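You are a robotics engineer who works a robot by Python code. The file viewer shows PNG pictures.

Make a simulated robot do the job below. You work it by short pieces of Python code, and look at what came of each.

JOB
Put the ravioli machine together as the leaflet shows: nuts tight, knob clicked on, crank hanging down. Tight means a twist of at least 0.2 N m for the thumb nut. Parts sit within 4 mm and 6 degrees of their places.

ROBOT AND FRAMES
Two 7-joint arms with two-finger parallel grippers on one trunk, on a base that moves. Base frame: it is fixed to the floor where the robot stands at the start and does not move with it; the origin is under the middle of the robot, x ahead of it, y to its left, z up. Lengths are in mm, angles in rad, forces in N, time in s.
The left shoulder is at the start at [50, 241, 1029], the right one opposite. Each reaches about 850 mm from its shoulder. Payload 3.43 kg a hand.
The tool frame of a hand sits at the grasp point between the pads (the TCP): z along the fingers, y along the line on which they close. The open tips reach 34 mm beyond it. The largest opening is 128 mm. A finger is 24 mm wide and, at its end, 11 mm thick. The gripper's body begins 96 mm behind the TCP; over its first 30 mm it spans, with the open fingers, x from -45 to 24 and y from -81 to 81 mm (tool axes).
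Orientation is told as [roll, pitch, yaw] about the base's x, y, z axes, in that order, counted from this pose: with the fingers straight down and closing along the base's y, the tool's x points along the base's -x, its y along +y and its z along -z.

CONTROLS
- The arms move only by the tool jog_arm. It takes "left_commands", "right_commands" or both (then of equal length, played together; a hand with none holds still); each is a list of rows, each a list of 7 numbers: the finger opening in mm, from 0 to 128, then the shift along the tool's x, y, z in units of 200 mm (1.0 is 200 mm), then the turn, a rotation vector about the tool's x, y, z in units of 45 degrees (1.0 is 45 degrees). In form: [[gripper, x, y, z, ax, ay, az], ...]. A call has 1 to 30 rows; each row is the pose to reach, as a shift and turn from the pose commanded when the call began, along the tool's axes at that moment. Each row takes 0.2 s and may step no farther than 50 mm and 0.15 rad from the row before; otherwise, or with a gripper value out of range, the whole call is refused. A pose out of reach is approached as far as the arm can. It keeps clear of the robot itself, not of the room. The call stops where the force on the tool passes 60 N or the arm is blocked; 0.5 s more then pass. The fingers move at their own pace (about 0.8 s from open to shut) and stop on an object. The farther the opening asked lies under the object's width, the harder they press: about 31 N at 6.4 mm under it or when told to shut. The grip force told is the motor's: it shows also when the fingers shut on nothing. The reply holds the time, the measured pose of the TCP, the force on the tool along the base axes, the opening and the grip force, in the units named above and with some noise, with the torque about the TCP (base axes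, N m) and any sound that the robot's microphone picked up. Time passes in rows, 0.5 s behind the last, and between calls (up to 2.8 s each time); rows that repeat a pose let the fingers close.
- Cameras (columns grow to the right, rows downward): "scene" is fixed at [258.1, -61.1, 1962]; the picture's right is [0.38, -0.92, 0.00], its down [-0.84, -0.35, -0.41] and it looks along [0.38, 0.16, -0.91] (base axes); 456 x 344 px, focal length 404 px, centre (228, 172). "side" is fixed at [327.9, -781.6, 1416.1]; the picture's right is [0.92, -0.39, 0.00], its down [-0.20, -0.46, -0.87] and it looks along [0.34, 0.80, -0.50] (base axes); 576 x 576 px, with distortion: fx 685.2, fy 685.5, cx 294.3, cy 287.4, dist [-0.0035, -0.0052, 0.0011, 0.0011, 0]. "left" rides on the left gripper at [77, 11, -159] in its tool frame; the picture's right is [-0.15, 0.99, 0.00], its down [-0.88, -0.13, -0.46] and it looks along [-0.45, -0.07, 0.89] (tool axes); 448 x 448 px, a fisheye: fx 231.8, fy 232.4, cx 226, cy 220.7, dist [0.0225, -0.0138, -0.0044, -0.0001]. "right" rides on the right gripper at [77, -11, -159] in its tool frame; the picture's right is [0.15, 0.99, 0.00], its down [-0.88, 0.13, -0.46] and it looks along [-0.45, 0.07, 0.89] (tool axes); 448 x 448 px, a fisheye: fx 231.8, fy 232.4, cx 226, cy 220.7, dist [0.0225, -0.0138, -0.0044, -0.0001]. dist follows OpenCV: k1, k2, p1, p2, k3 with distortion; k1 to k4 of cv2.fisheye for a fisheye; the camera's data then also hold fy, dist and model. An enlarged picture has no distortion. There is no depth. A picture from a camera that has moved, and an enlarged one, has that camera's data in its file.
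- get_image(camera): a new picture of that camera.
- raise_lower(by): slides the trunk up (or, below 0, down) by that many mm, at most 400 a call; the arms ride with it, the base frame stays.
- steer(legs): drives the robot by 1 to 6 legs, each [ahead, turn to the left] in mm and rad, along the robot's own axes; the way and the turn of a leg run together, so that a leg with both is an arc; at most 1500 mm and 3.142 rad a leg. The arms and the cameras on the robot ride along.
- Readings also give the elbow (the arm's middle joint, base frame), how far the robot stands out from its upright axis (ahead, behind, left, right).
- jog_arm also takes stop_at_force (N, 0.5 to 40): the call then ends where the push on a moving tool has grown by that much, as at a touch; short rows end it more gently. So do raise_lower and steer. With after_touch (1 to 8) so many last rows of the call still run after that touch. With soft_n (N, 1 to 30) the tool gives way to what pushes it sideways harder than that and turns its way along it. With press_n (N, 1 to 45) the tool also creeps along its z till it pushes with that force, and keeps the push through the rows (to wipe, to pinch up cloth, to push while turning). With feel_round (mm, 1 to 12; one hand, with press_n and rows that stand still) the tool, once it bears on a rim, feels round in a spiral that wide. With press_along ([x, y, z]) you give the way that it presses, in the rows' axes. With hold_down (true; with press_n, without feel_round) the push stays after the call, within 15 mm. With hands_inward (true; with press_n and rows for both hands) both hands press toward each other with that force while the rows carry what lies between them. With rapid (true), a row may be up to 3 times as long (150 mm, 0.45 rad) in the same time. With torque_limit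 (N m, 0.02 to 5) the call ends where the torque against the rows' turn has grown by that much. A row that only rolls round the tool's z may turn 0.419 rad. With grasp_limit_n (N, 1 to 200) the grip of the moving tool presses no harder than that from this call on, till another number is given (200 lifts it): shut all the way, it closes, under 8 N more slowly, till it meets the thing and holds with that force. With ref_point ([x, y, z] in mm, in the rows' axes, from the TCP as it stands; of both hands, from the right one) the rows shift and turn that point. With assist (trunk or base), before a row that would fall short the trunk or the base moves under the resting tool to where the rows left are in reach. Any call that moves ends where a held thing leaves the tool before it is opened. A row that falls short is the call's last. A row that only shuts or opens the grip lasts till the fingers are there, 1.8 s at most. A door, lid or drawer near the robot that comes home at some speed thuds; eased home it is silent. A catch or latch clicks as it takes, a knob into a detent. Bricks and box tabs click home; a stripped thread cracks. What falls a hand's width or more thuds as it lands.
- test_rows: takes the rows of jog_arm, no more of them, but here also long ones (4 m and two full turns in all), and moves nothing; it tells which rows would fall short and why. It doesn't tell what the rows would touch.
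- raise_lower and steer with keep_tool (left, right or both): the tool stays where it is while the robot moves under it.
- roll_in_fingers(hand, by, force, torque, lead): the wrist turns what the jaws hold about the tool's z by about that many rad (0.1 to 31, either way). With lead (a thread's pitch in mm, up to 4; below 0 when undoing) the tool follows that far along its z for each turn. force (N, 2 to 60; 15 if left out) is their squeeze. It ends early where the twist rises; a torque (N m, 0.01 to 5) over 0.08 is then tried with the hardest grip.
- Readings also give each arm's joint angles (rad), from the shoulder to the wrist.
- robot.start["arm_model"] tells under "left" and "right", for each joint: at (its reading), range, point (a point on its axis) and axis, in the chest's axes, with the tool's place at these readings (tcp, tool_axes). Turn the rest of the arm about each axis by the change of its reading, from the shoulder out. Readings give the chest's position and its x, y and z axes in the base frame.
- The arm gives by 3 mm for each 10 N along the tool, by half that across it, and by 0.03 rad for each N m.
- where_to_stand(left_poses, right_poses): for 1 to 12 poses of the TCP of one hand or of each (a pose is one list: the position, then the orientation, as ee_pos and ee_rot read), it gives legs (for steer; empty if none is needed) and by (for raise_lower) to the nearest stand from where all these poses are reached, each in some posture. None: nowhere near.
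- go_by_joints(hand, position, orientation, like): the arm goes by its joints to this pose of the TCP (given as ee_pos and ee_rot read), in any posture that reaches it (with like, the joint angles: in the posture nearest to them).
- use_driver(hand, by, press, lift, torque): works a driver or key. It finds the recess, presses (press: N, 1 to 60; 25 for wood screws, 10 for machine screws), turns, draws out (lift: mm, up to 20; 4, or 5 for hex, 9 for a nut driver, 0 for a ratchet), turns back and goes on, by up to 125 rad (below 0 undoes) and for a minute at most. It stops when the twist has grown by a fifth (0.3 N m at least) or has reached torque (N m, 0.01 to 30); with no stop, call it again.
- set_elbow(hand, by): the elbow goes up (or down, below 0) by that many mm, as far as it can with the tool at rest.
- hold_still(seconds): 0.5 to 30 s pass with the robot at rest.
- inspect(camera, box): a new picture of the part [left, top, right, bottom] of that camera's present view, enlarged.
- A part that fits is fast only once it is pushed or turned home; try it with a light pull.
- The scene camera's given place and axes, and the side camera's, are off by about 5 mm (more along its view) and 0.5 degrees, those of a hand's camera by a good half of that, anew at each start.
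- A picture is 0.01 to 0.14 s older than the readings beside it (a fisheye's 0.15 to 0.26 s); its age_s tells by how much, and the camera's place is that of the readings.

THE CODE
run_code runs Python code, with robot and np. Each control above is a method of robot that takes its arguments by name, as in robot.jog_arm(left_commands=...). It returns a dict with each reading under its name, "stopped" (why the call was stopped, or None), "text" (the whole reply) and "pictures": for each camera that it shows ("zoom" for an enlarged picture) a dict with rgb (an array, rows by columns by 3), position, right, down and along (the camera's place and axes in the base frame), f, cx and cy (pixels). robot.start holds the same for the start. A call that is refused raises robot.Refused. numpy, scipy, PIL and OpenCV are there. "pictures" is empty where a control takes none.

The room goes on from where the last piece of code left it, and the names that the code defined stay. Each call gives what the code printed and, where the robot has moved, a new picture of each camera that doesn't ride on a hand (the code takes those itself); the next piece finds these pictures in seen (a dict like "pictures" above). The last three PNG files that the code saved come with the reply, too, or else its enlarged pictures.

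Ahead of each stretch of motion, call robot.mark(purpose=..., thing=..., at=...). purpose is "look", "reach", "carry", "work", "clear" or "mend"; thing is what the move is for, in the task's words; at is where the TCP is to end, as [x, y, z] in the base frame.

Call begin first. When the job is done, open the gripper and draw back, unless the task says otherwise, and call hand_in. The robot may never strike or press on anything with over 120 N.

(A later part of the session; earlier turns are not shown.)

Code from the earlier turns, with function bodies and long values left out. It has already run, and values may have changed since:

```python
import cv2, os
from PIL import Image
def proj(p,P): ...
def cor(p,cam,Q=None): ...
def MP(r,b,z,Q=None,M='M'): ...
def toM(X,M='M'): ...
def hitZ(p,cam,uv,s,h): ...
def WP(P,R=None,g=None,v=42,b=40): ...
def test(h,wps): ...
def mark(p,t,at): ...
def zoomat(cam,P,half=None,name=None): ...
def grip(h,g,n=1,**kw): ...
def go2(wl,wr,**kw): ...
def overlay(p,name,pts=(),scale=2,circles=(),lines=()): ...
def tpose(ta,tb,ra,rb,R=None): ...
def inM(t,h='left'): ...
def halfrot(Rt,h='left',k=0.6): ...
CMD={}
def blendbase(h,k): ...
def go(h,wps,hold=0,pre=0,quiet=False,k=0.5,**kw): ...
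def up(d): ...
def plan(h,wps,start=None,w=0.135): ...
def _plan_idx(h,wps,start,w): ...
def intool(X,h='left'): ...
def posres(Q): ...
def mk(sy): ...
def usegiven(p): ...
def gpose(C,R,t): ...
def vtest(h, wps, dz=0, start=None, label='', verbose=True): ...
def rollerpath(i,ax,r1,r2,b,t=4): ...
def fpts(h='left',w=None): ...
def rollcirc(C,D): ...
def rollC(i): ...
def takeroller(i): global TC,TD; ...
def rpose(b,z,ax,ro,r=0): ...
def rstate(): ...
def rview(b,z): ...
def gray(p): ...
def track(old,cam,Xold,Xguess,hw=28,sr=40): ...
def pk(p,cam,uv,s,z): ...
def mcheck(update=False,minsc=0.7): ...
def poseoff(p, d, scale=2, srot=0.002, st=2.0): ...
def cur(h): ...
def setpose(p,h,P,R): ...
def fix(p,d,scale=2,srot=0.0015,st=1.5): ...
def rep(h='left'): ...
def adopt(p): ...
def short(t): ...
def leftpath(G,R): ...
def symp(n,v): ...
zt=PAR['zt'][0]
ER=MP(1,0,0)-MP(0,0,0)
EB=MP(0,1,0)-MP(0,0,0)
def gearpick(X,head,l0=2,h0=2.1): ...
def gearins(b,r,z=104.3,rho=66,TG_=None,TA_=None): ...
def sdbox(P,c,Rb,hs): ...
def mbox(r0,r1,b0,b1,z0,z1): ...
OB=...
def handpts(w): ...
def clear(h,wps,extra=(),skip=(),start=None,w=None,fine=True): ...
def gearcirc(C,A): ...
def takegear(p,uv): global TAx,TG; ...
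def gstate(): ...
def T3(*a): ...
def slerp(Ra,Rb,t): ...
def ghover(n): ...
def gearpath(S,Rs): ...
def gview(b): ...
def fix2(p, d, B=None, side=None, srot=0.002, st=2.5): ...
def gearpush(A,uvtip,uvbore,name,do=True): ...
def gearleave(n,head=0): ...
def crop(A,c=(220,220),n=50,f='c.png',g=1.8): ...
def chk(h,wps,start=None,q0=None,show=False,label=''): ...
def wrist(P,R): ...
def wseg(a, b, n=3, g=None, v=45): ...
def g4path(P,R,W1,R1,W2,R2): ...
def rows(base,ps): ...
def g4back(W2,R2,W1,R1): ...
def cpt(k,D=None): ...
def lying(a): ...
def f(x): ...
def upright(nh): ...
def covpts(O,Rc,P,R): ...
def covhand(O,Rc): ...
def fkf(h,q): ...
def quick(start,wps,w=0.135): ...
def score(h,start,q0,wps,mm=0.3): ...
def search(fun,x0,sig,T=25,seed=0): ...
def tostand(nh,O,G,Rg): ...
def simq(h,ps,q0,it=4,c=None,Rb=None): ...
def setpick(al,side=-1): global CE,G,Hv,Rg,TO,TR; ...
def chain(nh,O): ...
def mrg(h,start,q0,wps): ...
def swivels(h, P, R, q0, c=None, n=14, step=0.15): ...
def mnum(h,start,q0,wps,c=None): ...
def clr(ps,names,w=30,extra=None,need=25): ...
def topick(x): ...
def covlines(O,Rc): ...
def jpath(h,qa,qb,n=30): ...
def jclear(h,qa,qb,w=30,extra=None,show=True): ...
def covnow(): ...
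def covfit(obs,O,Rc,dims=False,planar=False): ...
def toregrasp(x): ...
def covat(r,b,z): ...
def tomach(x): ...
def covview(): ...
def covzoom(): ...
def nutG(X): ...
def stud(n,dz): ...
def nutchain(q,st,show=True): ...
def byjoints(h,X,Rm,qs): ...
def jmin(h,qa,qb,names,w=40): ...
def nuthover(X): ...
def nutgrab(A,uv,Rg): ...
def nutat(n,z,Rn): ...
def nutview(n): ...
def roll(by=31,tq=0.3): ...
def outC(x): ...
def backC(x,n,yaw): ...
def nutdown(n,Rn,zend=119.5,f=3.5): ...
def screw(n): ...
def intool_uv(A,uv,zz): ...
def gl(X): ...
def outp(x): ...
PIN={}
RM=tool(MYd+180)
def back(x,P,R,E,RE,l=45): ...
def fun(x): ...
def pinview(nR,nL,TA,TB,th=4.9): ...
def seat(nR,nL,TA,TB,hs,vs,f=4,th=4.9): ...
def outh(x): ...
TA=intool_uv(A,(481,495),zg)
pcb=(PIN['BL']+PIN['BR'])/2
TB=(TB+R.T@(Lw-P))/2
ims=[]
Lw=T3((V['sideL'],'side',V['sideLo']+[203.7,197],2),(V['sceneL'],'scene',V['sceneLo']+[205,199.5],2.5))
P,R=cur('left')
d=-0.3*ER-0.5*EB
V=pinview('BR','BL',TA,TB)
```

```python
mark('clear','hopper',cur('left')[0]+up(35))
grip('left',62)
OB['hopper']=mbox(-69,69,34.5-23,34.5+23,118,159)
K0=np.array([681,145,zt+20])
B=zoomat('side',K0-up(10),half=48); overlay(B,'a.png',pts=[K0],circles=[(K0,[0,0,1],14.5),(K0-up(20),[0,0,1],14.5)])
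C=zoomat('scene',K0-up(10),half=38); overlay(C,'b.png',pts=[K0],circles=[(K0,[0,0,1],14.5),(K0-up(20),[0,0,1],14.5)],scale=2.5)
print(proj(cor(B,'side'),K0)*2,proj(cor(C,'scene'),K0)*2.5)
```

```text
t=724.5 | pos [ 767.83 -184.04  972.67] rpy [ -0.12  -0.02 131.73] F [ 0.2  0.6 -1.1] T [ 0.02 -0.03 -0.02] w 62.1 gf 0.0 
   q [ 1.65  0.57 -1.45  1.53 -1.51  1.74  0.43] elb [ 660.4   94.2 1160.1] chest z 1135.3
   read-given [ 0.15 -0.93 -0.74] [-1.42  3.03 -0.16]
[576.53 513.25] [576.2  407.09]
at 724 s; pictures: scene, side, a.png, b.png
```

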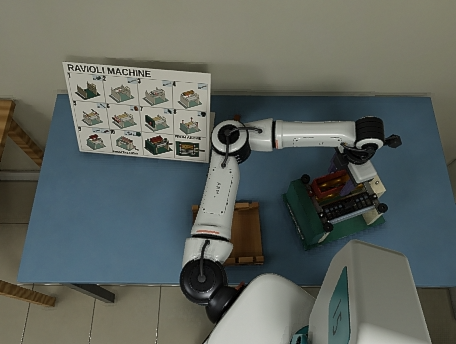

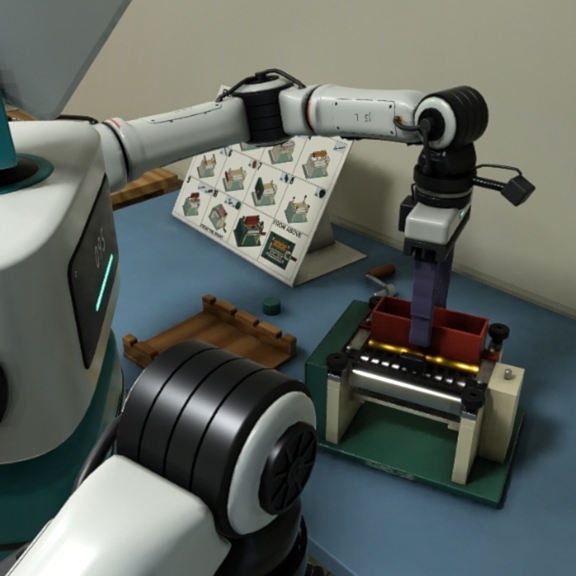

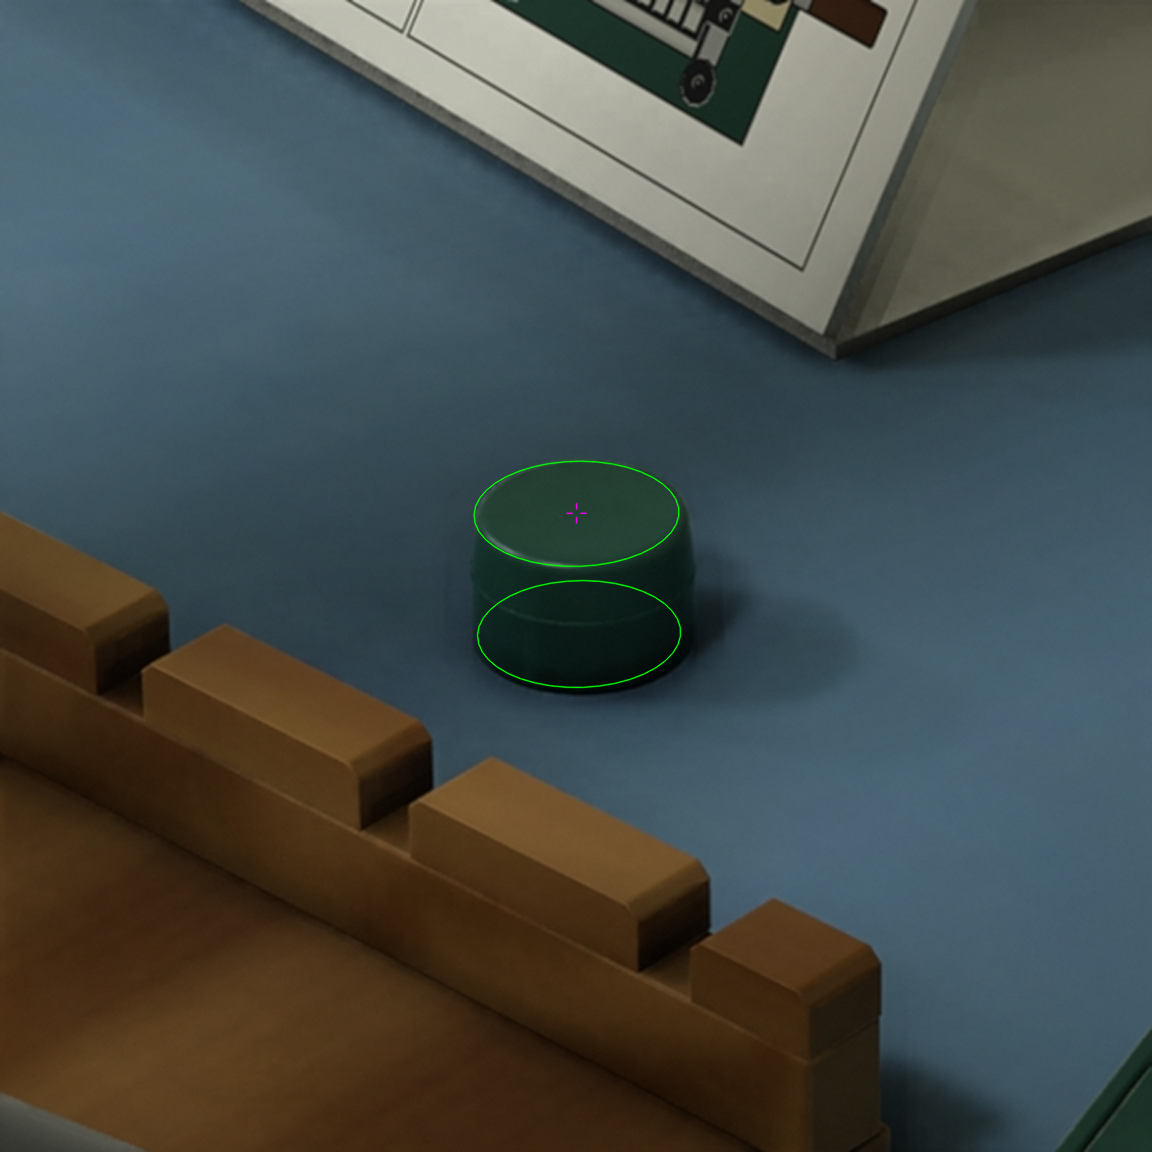

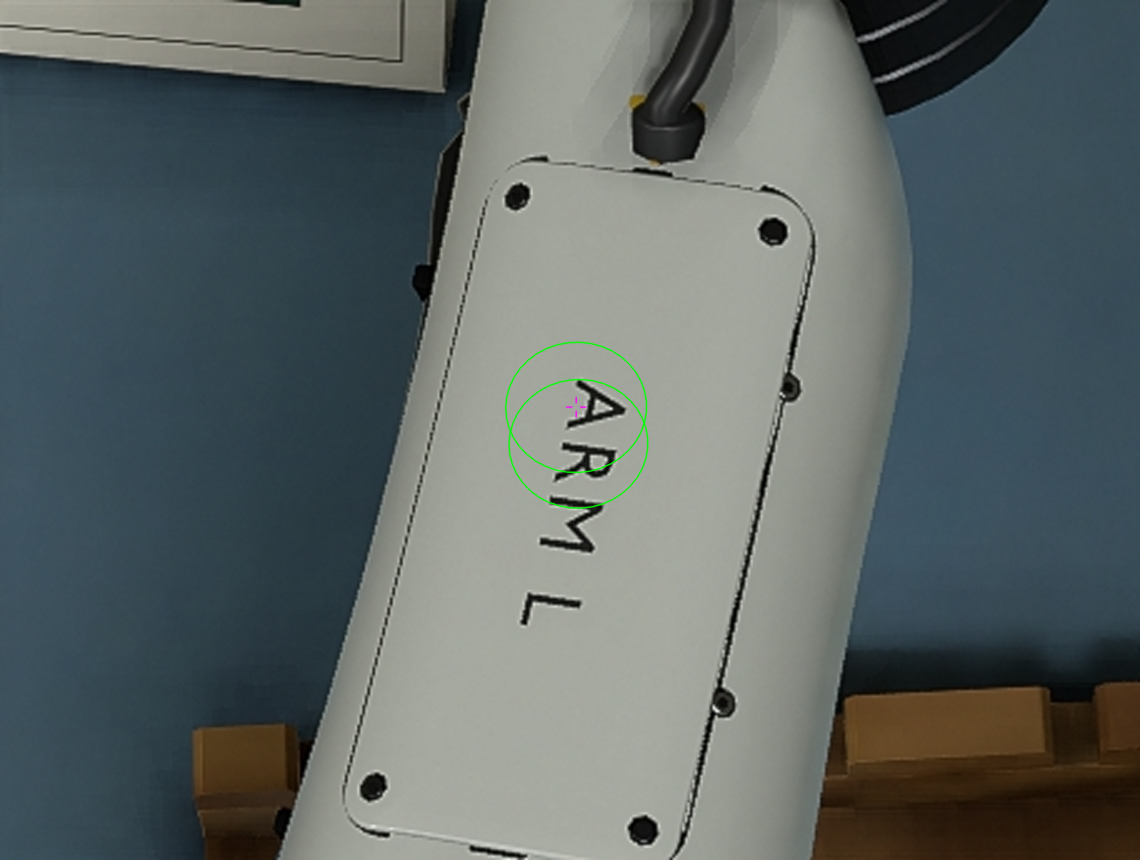

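```python
K0=hitZ(B,'side',(581,514),2,20); print(K0)
OB['knob']=(K0-up(10),np.eye(3),np.array([15.5,15.5,10]))
P0,R0_=cur('left'); KZ=38.8; GK=K0*[1,1,0]+[0,0,zt+KZ]
w=[WP(P0+up(42),R0_,v=24,b=18),WP([728,-20,1010],RM,b=50),WP(GK+up(85),RM,g=50,v=40,b=35),WP(GK+up(26),RM,v=20)]
clear('left',w); q1=chk('left',w); r=test('left',w)
if 'short' not in r['text']:
    mark('reach','knob',GK)
    r=go('left',w,hold=1,k=0.7)
    A=zoomat('left',K0,half=50); overlay(A,'a.png',pts=[K0],circles=[(K0,[0,0,1],14.3),(K0-up(10),[0,0,1],15.7)]); print(proj(cor(A,'left'),K0)*2)
    CRc=zoomat('scene',np.array([880,130,zt+10]),half=38,name='b.png'); CRs=zoomat('side',np.array([880,130,zt+10]),half=48,name='c.png')
```

```text
[681.5  144.56 818.46]
  clearance {'frame': (29.2, 0.0, (6, 37, 28)), 'rack': (32.1, 0.97, (-6, 31, 28)), 'table': (30.8, 0.97, (-6, 31, 28)), 'hopper': (6.9, 0.0, (6, 37, 28)), 'knob': (13.7, 0.97, (6, 31, 28)), 'guard': (25.2, 0.0, (-6, 37, 28)), 'gblock': (24.5, 0.0, (-6, 37, 28))}
 14 rows; joint margins [1.26 0.9  0.99 0.44 1.24 0.17 2.58] err 0.0 max dq 0.13 q_end [ 1.44  1.65 -1.57  2.07 -1.62  1.45 -0.12] elb [ 445.  327. 1136.] links {}
14 rows: every row is in reach
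t=727.7 | pos [681.48 145.11 864.14] rpy [  0.1   -0.24 131.16] F [-0.1 -0.1 -0.1] T [0.   0.01 0.01] w 49.9 gf 0.1 
   q [ 1.49  1.65 -1.61  2.06 -1.62  1.46 -0.13] elb [ 450.1  328.6 1135.1] chest z 1134.8
   read-given [ 0.64 -0.22 -1.28] [0.59 1.05 1.2 ]
   err [-0.03  0.55  0.89] [ 0.12  0.24 -0.21]
[451.85 462.64]
at 728 s; pictures: scene, side, a.png, b.png, c.png
```

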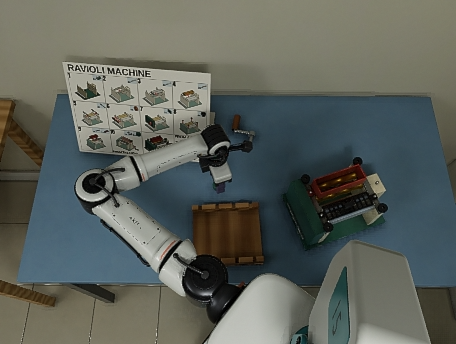

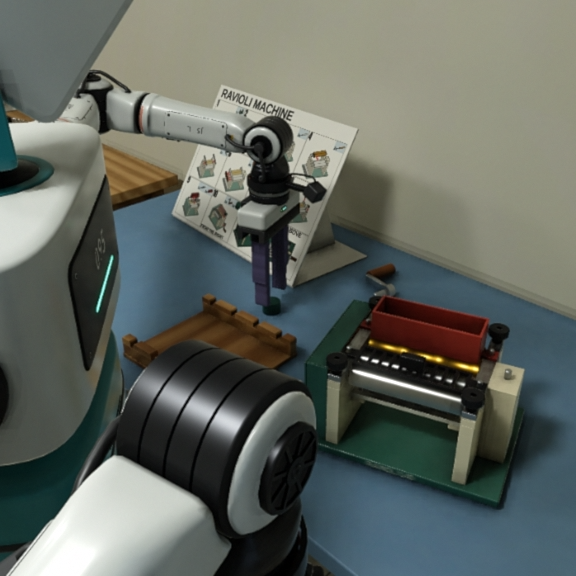

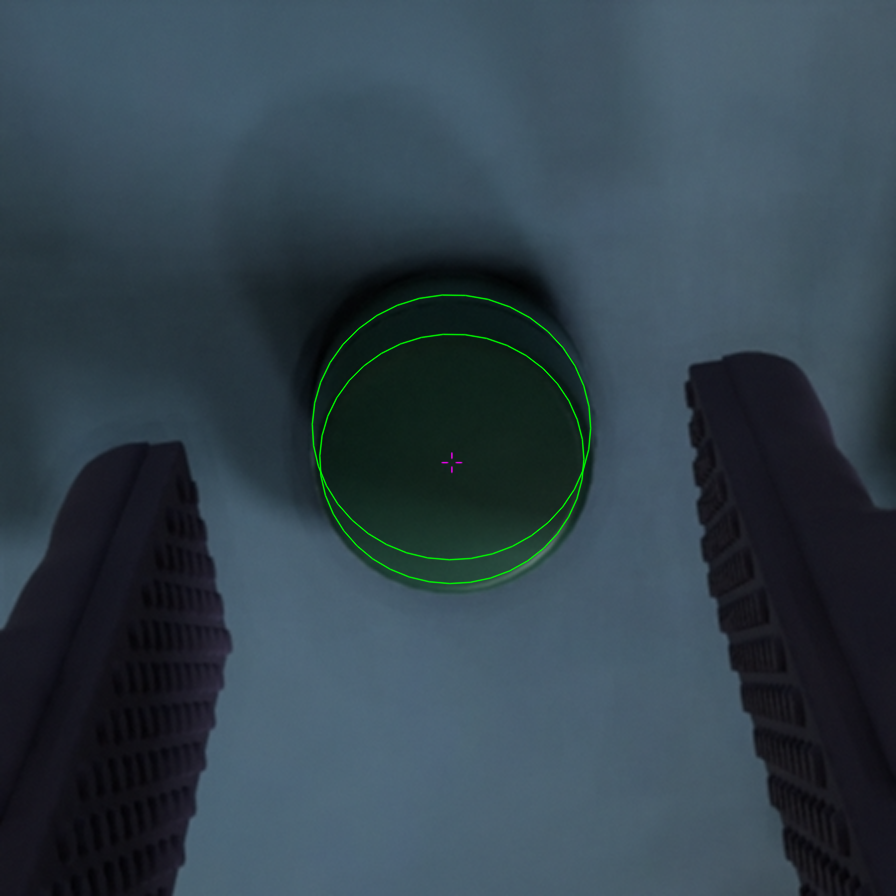

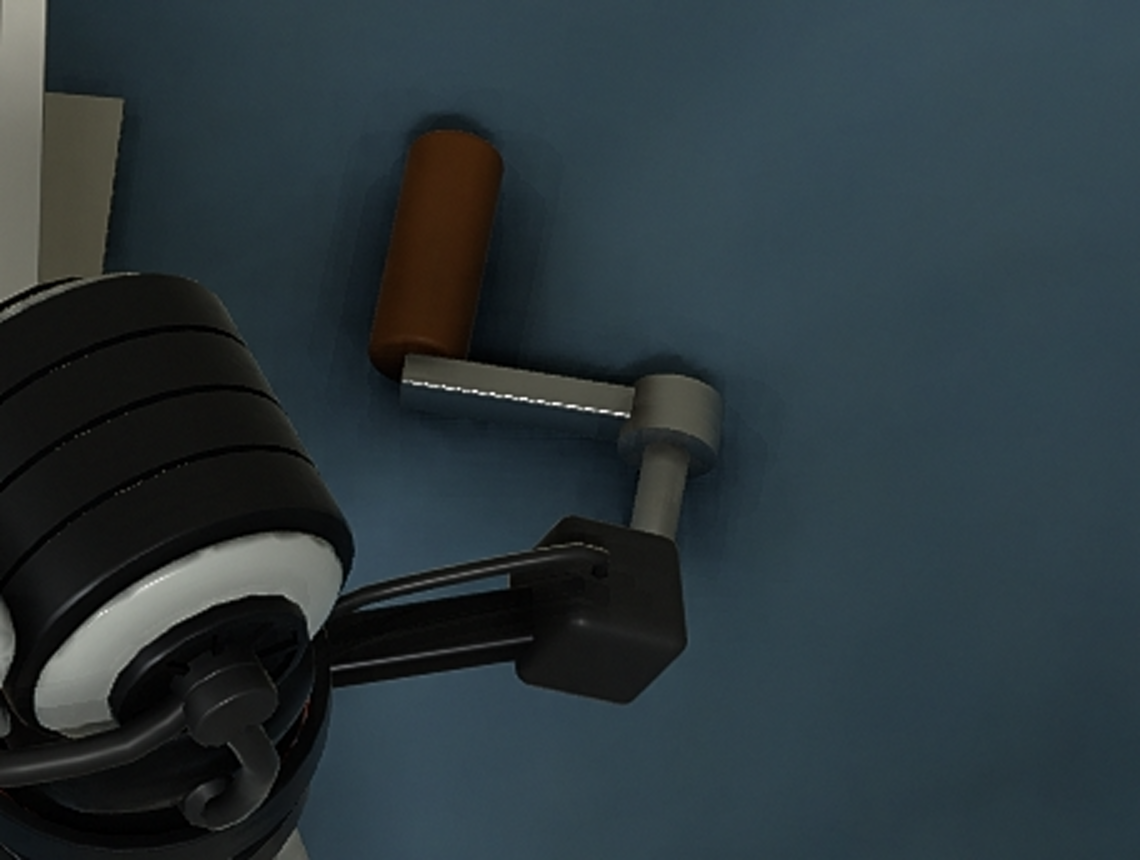

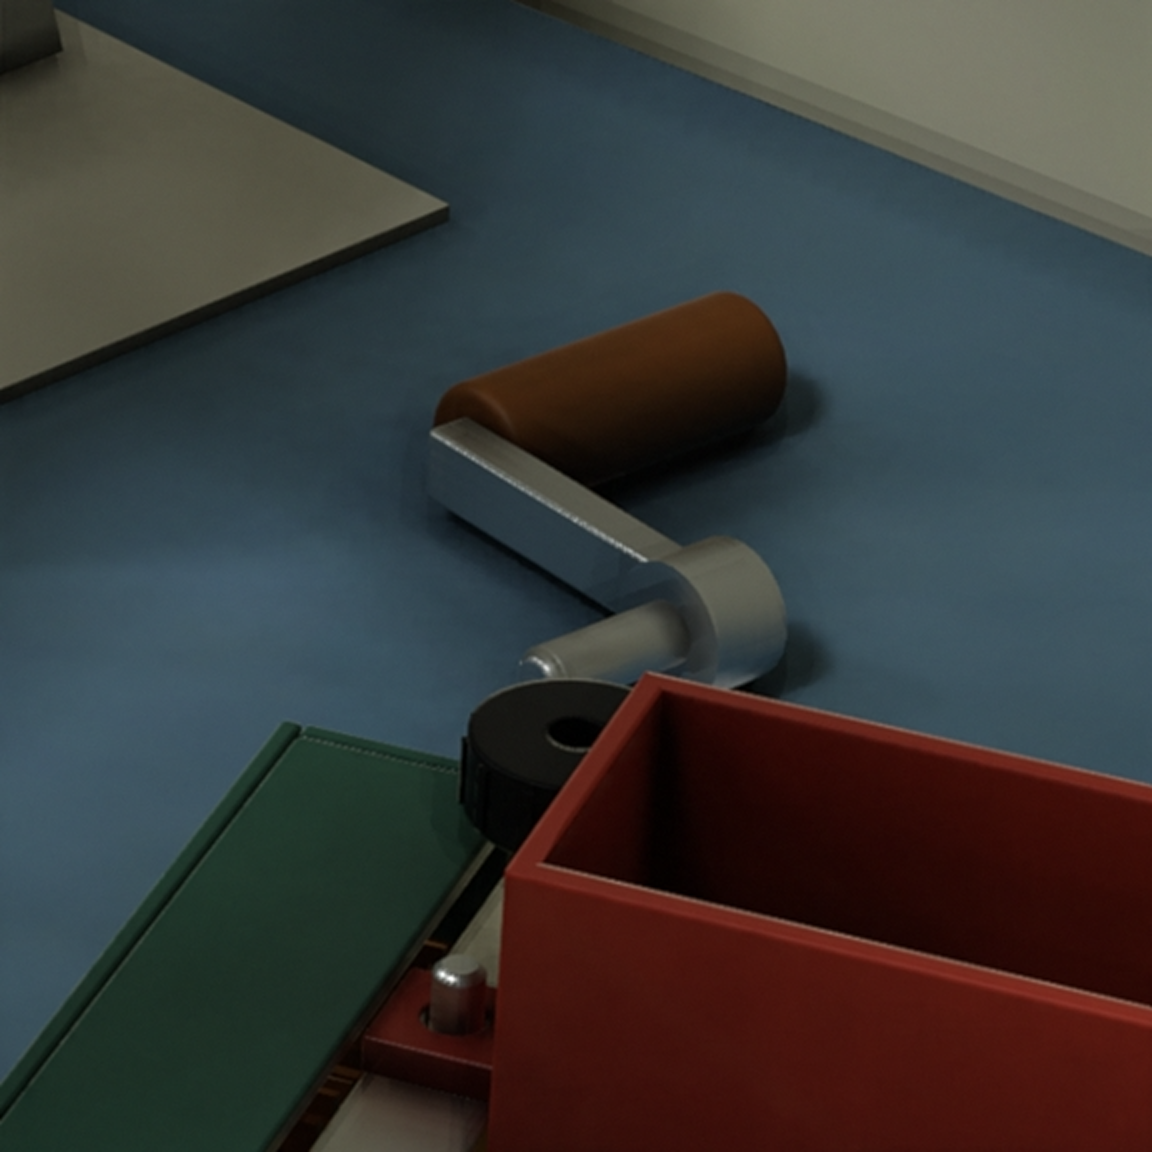

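```python
CRh=zoomat('left',np.array([890,135,zt+10]),half=45,name='c.png')
K1=hitZ(A,'left',(454,466),2,20); print(K1); GK=K1*[1,1,0]+[0,0,zt+KZ]
r=go('left',[WP(GK+up(9),RM,v=12,b=3),WP(GK,RM,v=7)],k=1,stop_at_force=4)
if not r['stopped']:
    grip('left',20)
P,R=cur('left'); T=P+R@[0,0,KZ-20]
A=zoomat('left',T,half=38); overlay(A,'a.png',pts=[T],circles=[(T,R[:,2],14.8)]); print(proj(cor(A,'left'),T)*2)
B=zoomat('side',K1,half=48); overlay(B,'b.png',pts=[P+R@[x,y,34.3] for x in (-12,12) for y in (-26.5,26.5)])
```

```text
[681.1  144.76 818.46]
t=729.2 | pos [680.87 143.98 836.72] rpy [ -0.14   0.29 131.24] F [0.1 0.2 0.2] T [-0.03 -0.01  0.02] w 49.9 gf 0.1 
   q [ 1.44  1.64 -1.66  2.06 -1.67  1.37 -0.12] elb [ 449.9  327.4 1133.4] chest z 1134.8
   read-given [ 0.06 -0.56 -0.03] [ 0.68 -0.58  0.57]
   err [-0.23 -0.78 -0.54] [-0.13 -0.3  -0.13]
t=730.0 | pos [680.86 143.13 837.25] rpy [ -0.24   0.29 131.77] F [-0.2 -0.3  1.4] T [-0.02 -0.01  0.02] w 30.7 gf 30.8 
   q [ 1.44  1.64 -1.65  2.06 -1.67  1.37 -0.11] elb [ 449.9  327.4 1133.4] chest z 1134.8
   read-given [-0.13 -0.26 -1.1 ] [-1.2  -0.73  0.16]
[451.57 455.9 ]
at 730 s; pictures: scene, side, c.png, a.png, b.png
```

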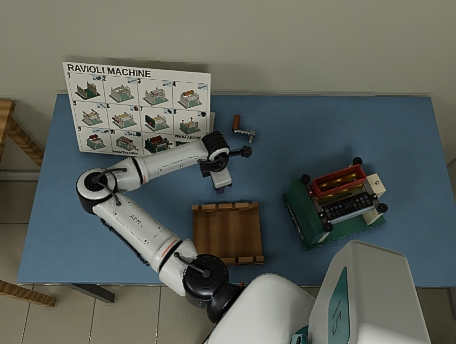

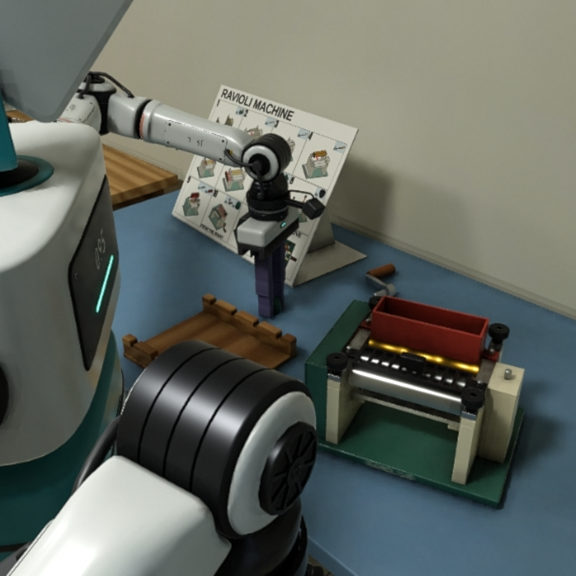

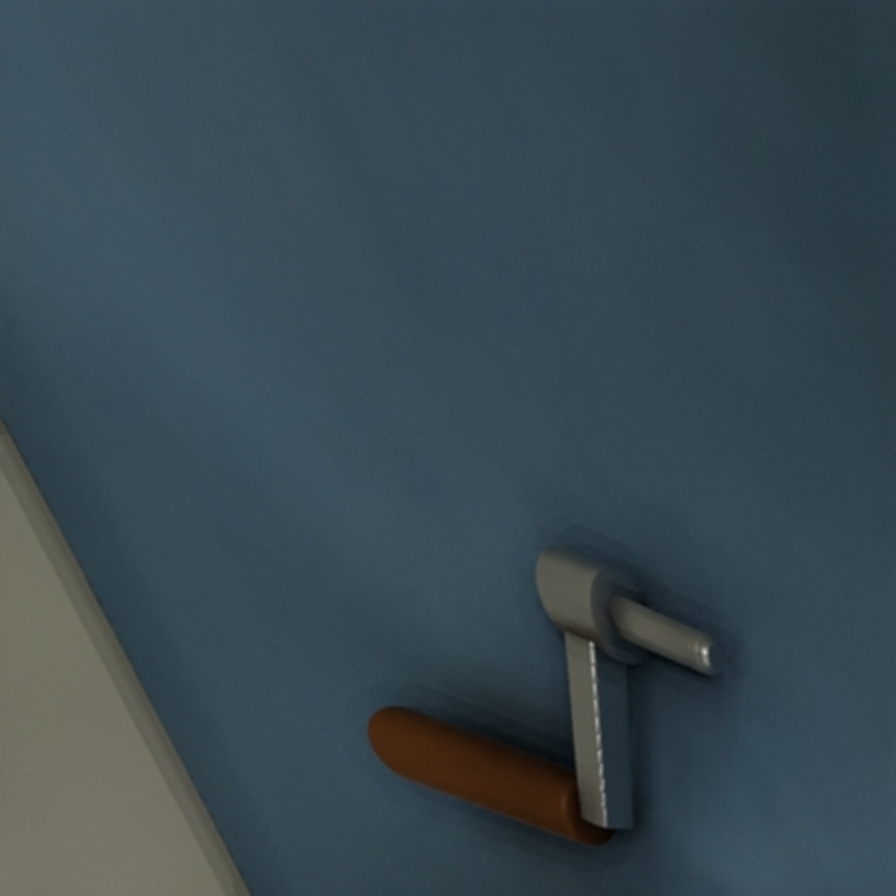

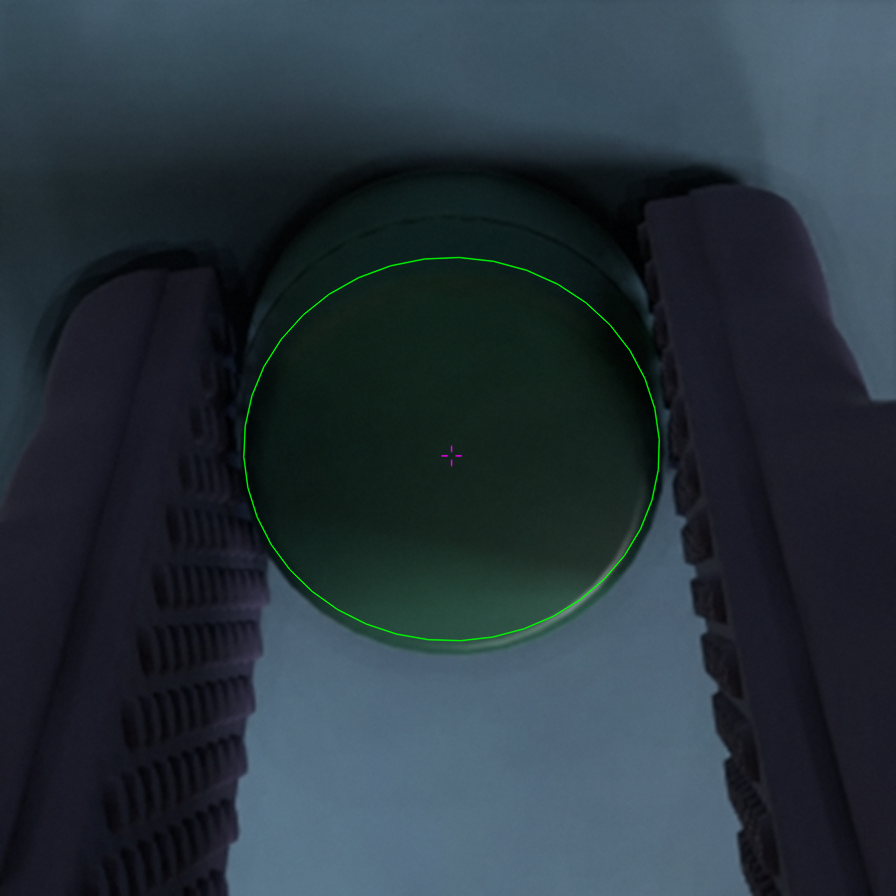

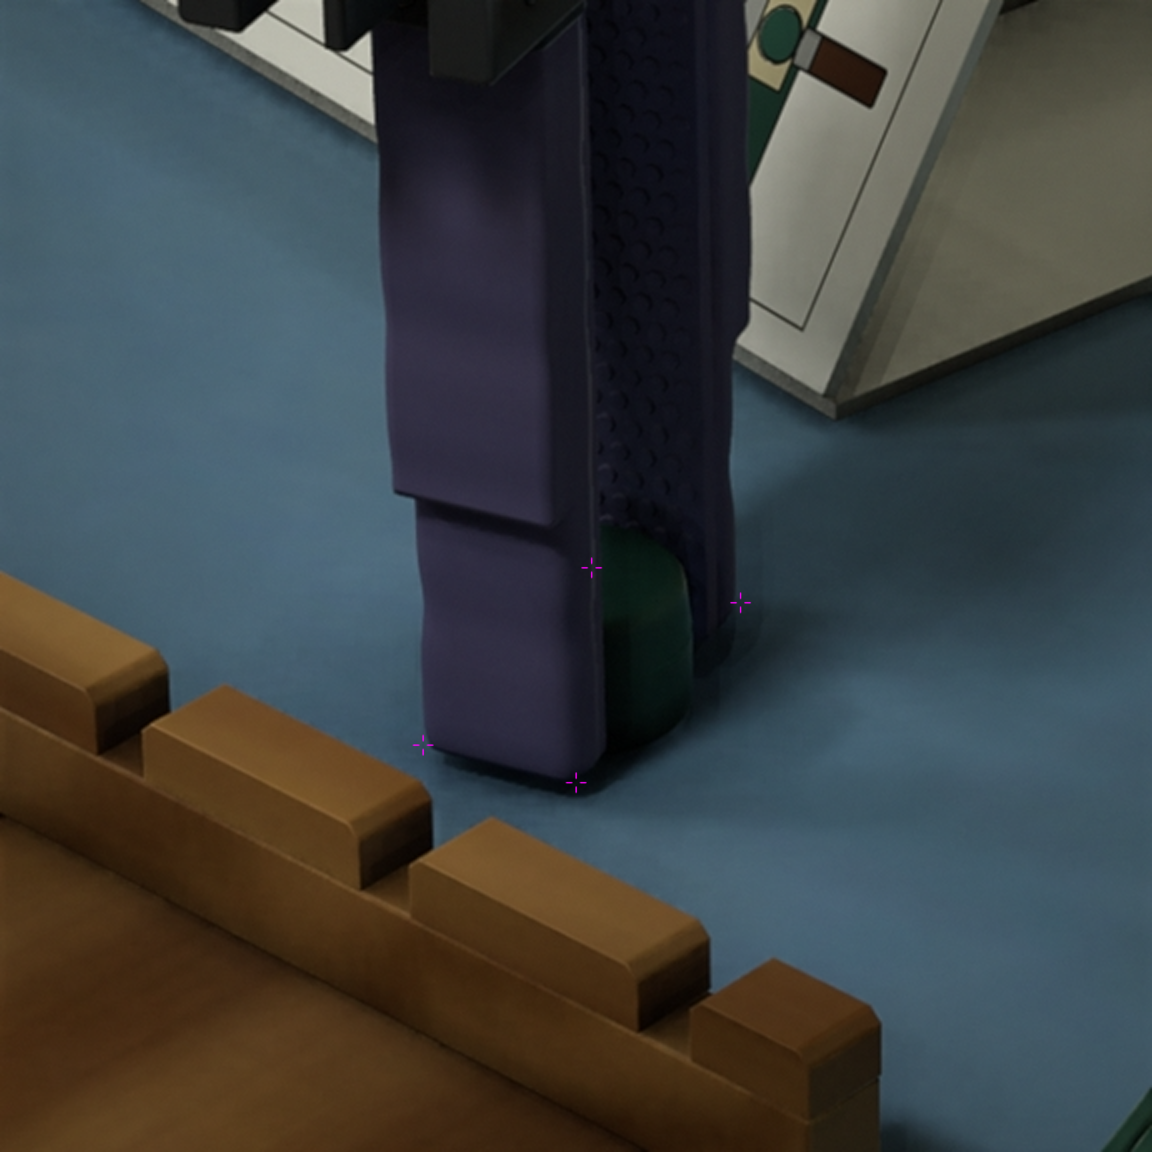

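```python
print(intool_uv(A,(450,216),KZ-10),intool_uv(A,(450,171),KZ),intool_uv(A,(452,654),KZ-19.3),intool_uv(A,(243,440),KZ-18),intool_uv(A,(665,440),KZ-18))
CRc=zoomat('scene',np.array([880,130,zt+10]),half=38,name='b.png')
CH=zoomat('side',MP(122.8,0,90),half=48); overlay(CH,'c.png',pts=[MP(122.8,0,88),'peg'],lines=[[MP(122.84,b,z) for b,z in ((-28,119.2),(27.7,119.2),(27.7,12.2),(-28,12.2),(-28,119.2))]])
```

```text
[14.34  2.14 28.8 ] [14.6   2.19 38.8 ] [-16.06  -2.48  19.5 ] [  2.71 -14.74  20.8 ] [-2.  15.2 20.8]
at 730 s; pictures: b.png, c.png
```

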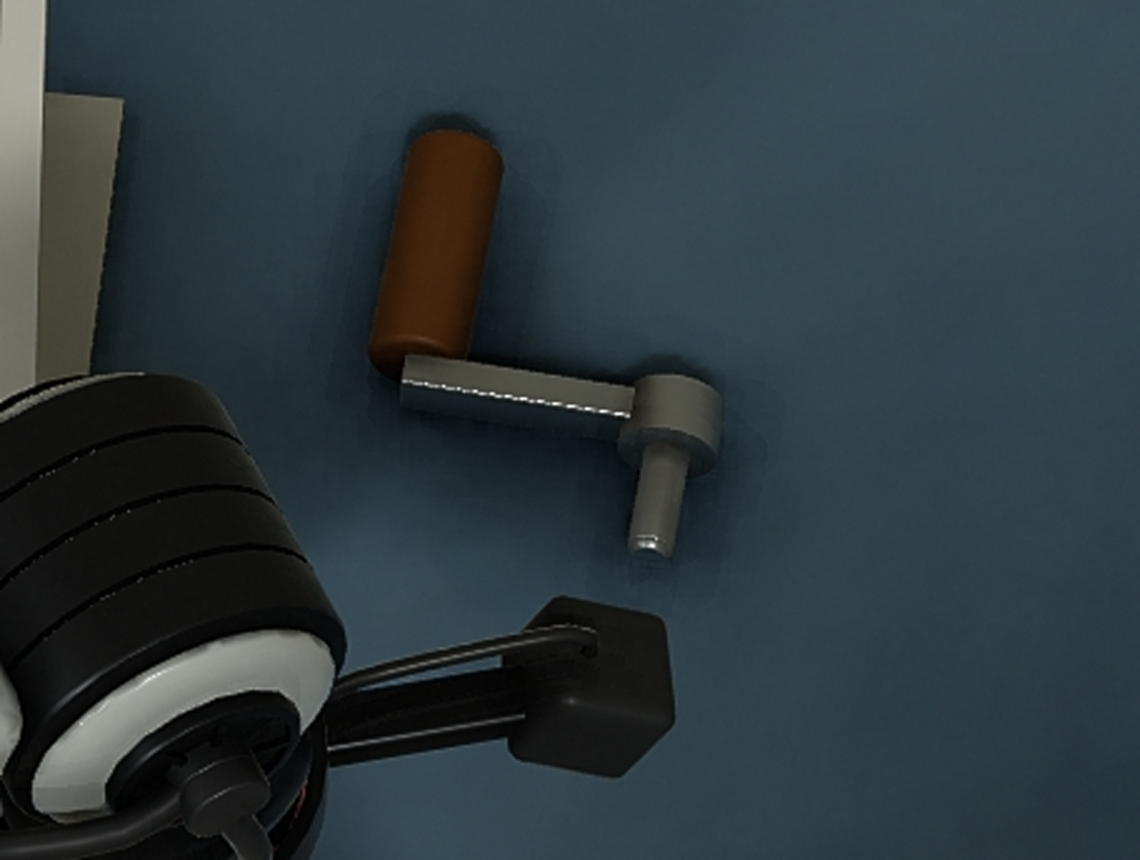

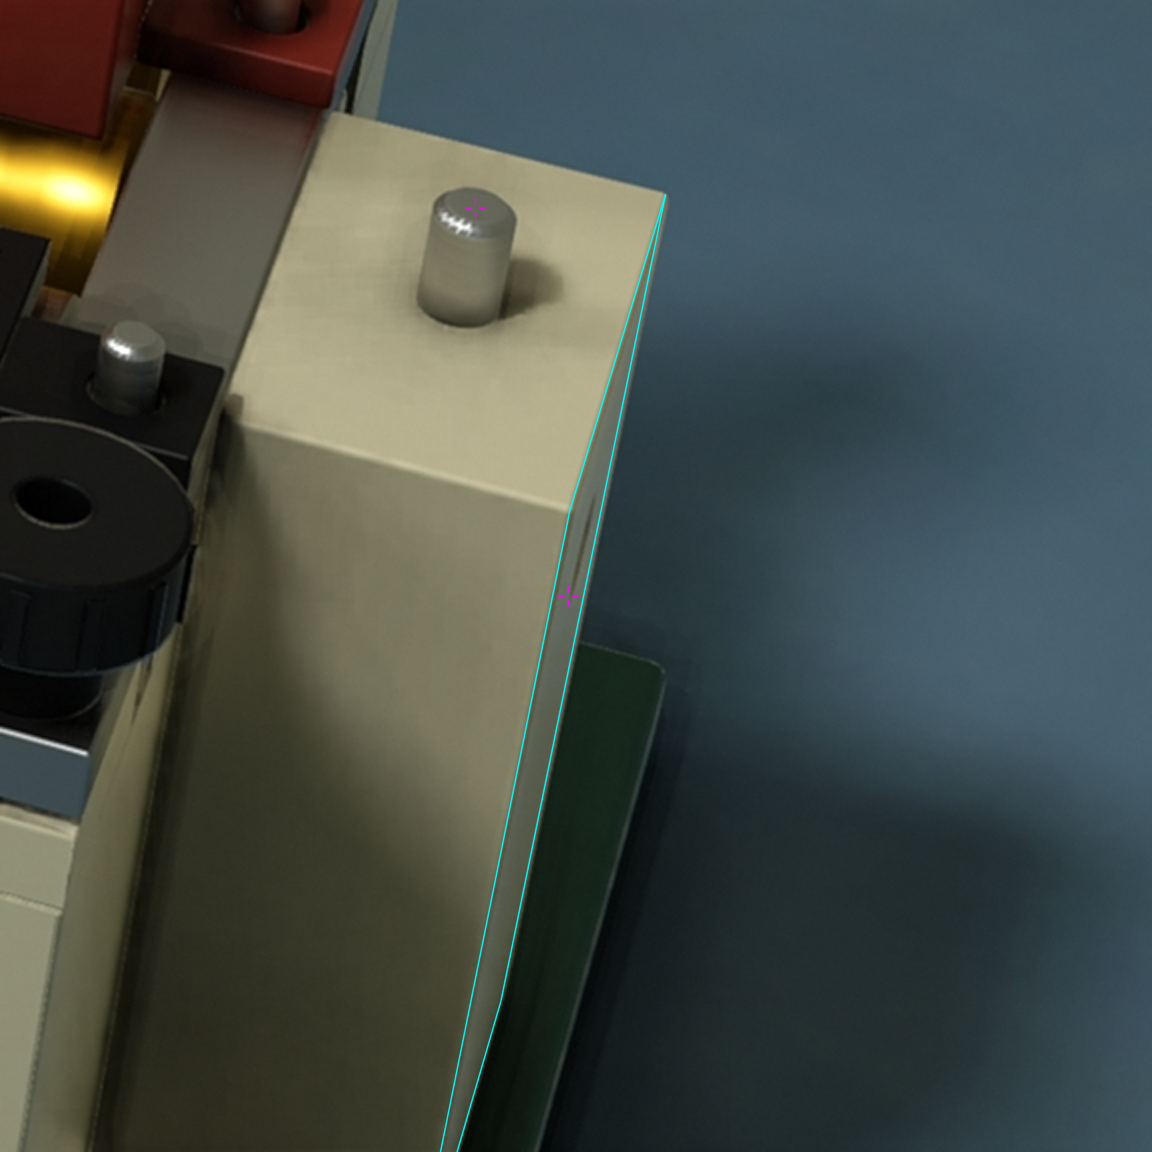

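```python
TK=np.array([-1.0,0.0,38.6]); PEG=MP(107.2,0.15,131.4)
def knobat(z): return PEG*[1,1,0]+[0,0,zt+z]-RM@TK
P,R=cur('left'); EK=knobat(139.5)
KX=np.array([[TK[0]+12*np.cos(a),12*np.sin(a),35.5,3.5] for a in np.arange(8)*np.pi/4])
w=[WP(P+up(55),R,v=28,b=28),WP(MP(-150,165,195),RM,b=60),WP(MP(35,75,222),RM,b=45),WP(EK+up(32),RM,v=32,b=16),WP(EK,RM,v=13)]
clear('left',w[:-1],extra=KX,skip=['knob'],w=31); clear('left',w,extra=KX,skip=['knob'],w=31); q1=chk('left',w); r=test('left',w)
def knobview():
    P,R=cur('left'); H=P+R@TK; print('knob bottom',toM(H),'peg',toM(PEG))
    cs=[MP(122.84,b,119.25) for b in (-28.04,27.69)]
    A=zoomat('left',MP(116,0,118),half=50); overlay(A,'a.png',pts=cs+[MP(122.84,0,95)],circles=[(H-R[:,2]*19.3,R[:,2],15.0),(H,R[:,2],15.5)])
    B=zoomat('side',(H+PEG)/2,half=48); overlay(B,'b.png',pts=[PEG]+[P+R@[x,y,34.3] for x in (-12,12) for y in (-26.5,26.5)],circles=[(H,R[:,2],15.5)])
    C=zoomat('scene',(H+PEG)/2,half=38); overlay(C,'c.png',pts=[PEG],circles=[(H,R[:,2],15.5),(H-R[:,2]*19.3,R[:,2],15.0)],scale=2.5)
    print('hand corners',[(proj(cor(A,'left'),X)*2).round(1) for X in cs],'side knob bottom',proj(cor(B,'side'),H)*2)
    return A,B,C
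if 'short' not in r['text']:
    mark('carry','knob',EK)
    r=go('left',w,hold=1,k=0.7)
    A,B,C=knobview()
```

```text
clearance {'table': (7.6, 0.0, (-9, 8, 36)), 'hopper': (16.3, 0.89, (-13, 0, 36))}
  clearance {'frame': (20.9, 0.97, (-13, 0, 36)), 'gearbox': (7.1, 0.97, (11, 0, 36)), 'table': (7.7, 0.0, (-9, 8, 36)), 'hopper': (16.2, 0.85, (-13, 0, 36)), 'barR': (9.8, 0.97, (-13, 0, 36)), 'guard': (16.6, 0.97, (-9, 8, 36))}
 18 rows; joint margins [1.23 0.55 0.94 0.43 1.21 0.19 2.75] err 0.1 max dq 0.13 q_end [ 1.68  0.16 -1.49  0.95 -1.54  1.71  0.25] elb [ 660.  -34. 1169.] links {}
18 rows: every row is in reach
t=733.9 | pos [ 812.83 -289.55  975.61] rpy [ -0.21   0.23 131.21] F [-0.2 -0.4  0.3] T [-0.03  0.03  0.  ] w 30.7 gf 30.7 
   q [ 1.7   0.16 -1.53  0.95 -1.5   1.69  0.25] elb [ 658.1  -31.8 1176.8] chest z 1134.4
   read-given [-0.27  0.1   1.58] [ 0.52 -0.36 -1.69]
   err [-0.42 -0.49 -0.94] [-0.04 -0.31 -0.16]
knob bottom [107.45  -0.35 138.55] peg [107.2    0.15 131.4 ]
hand corners [array([686.2, 372.9]), array([195.1, 449.5])] side knob bottom [584.61 545.55]
at 734 s; pictures: scene, side, a.png, b.png, c.png
```

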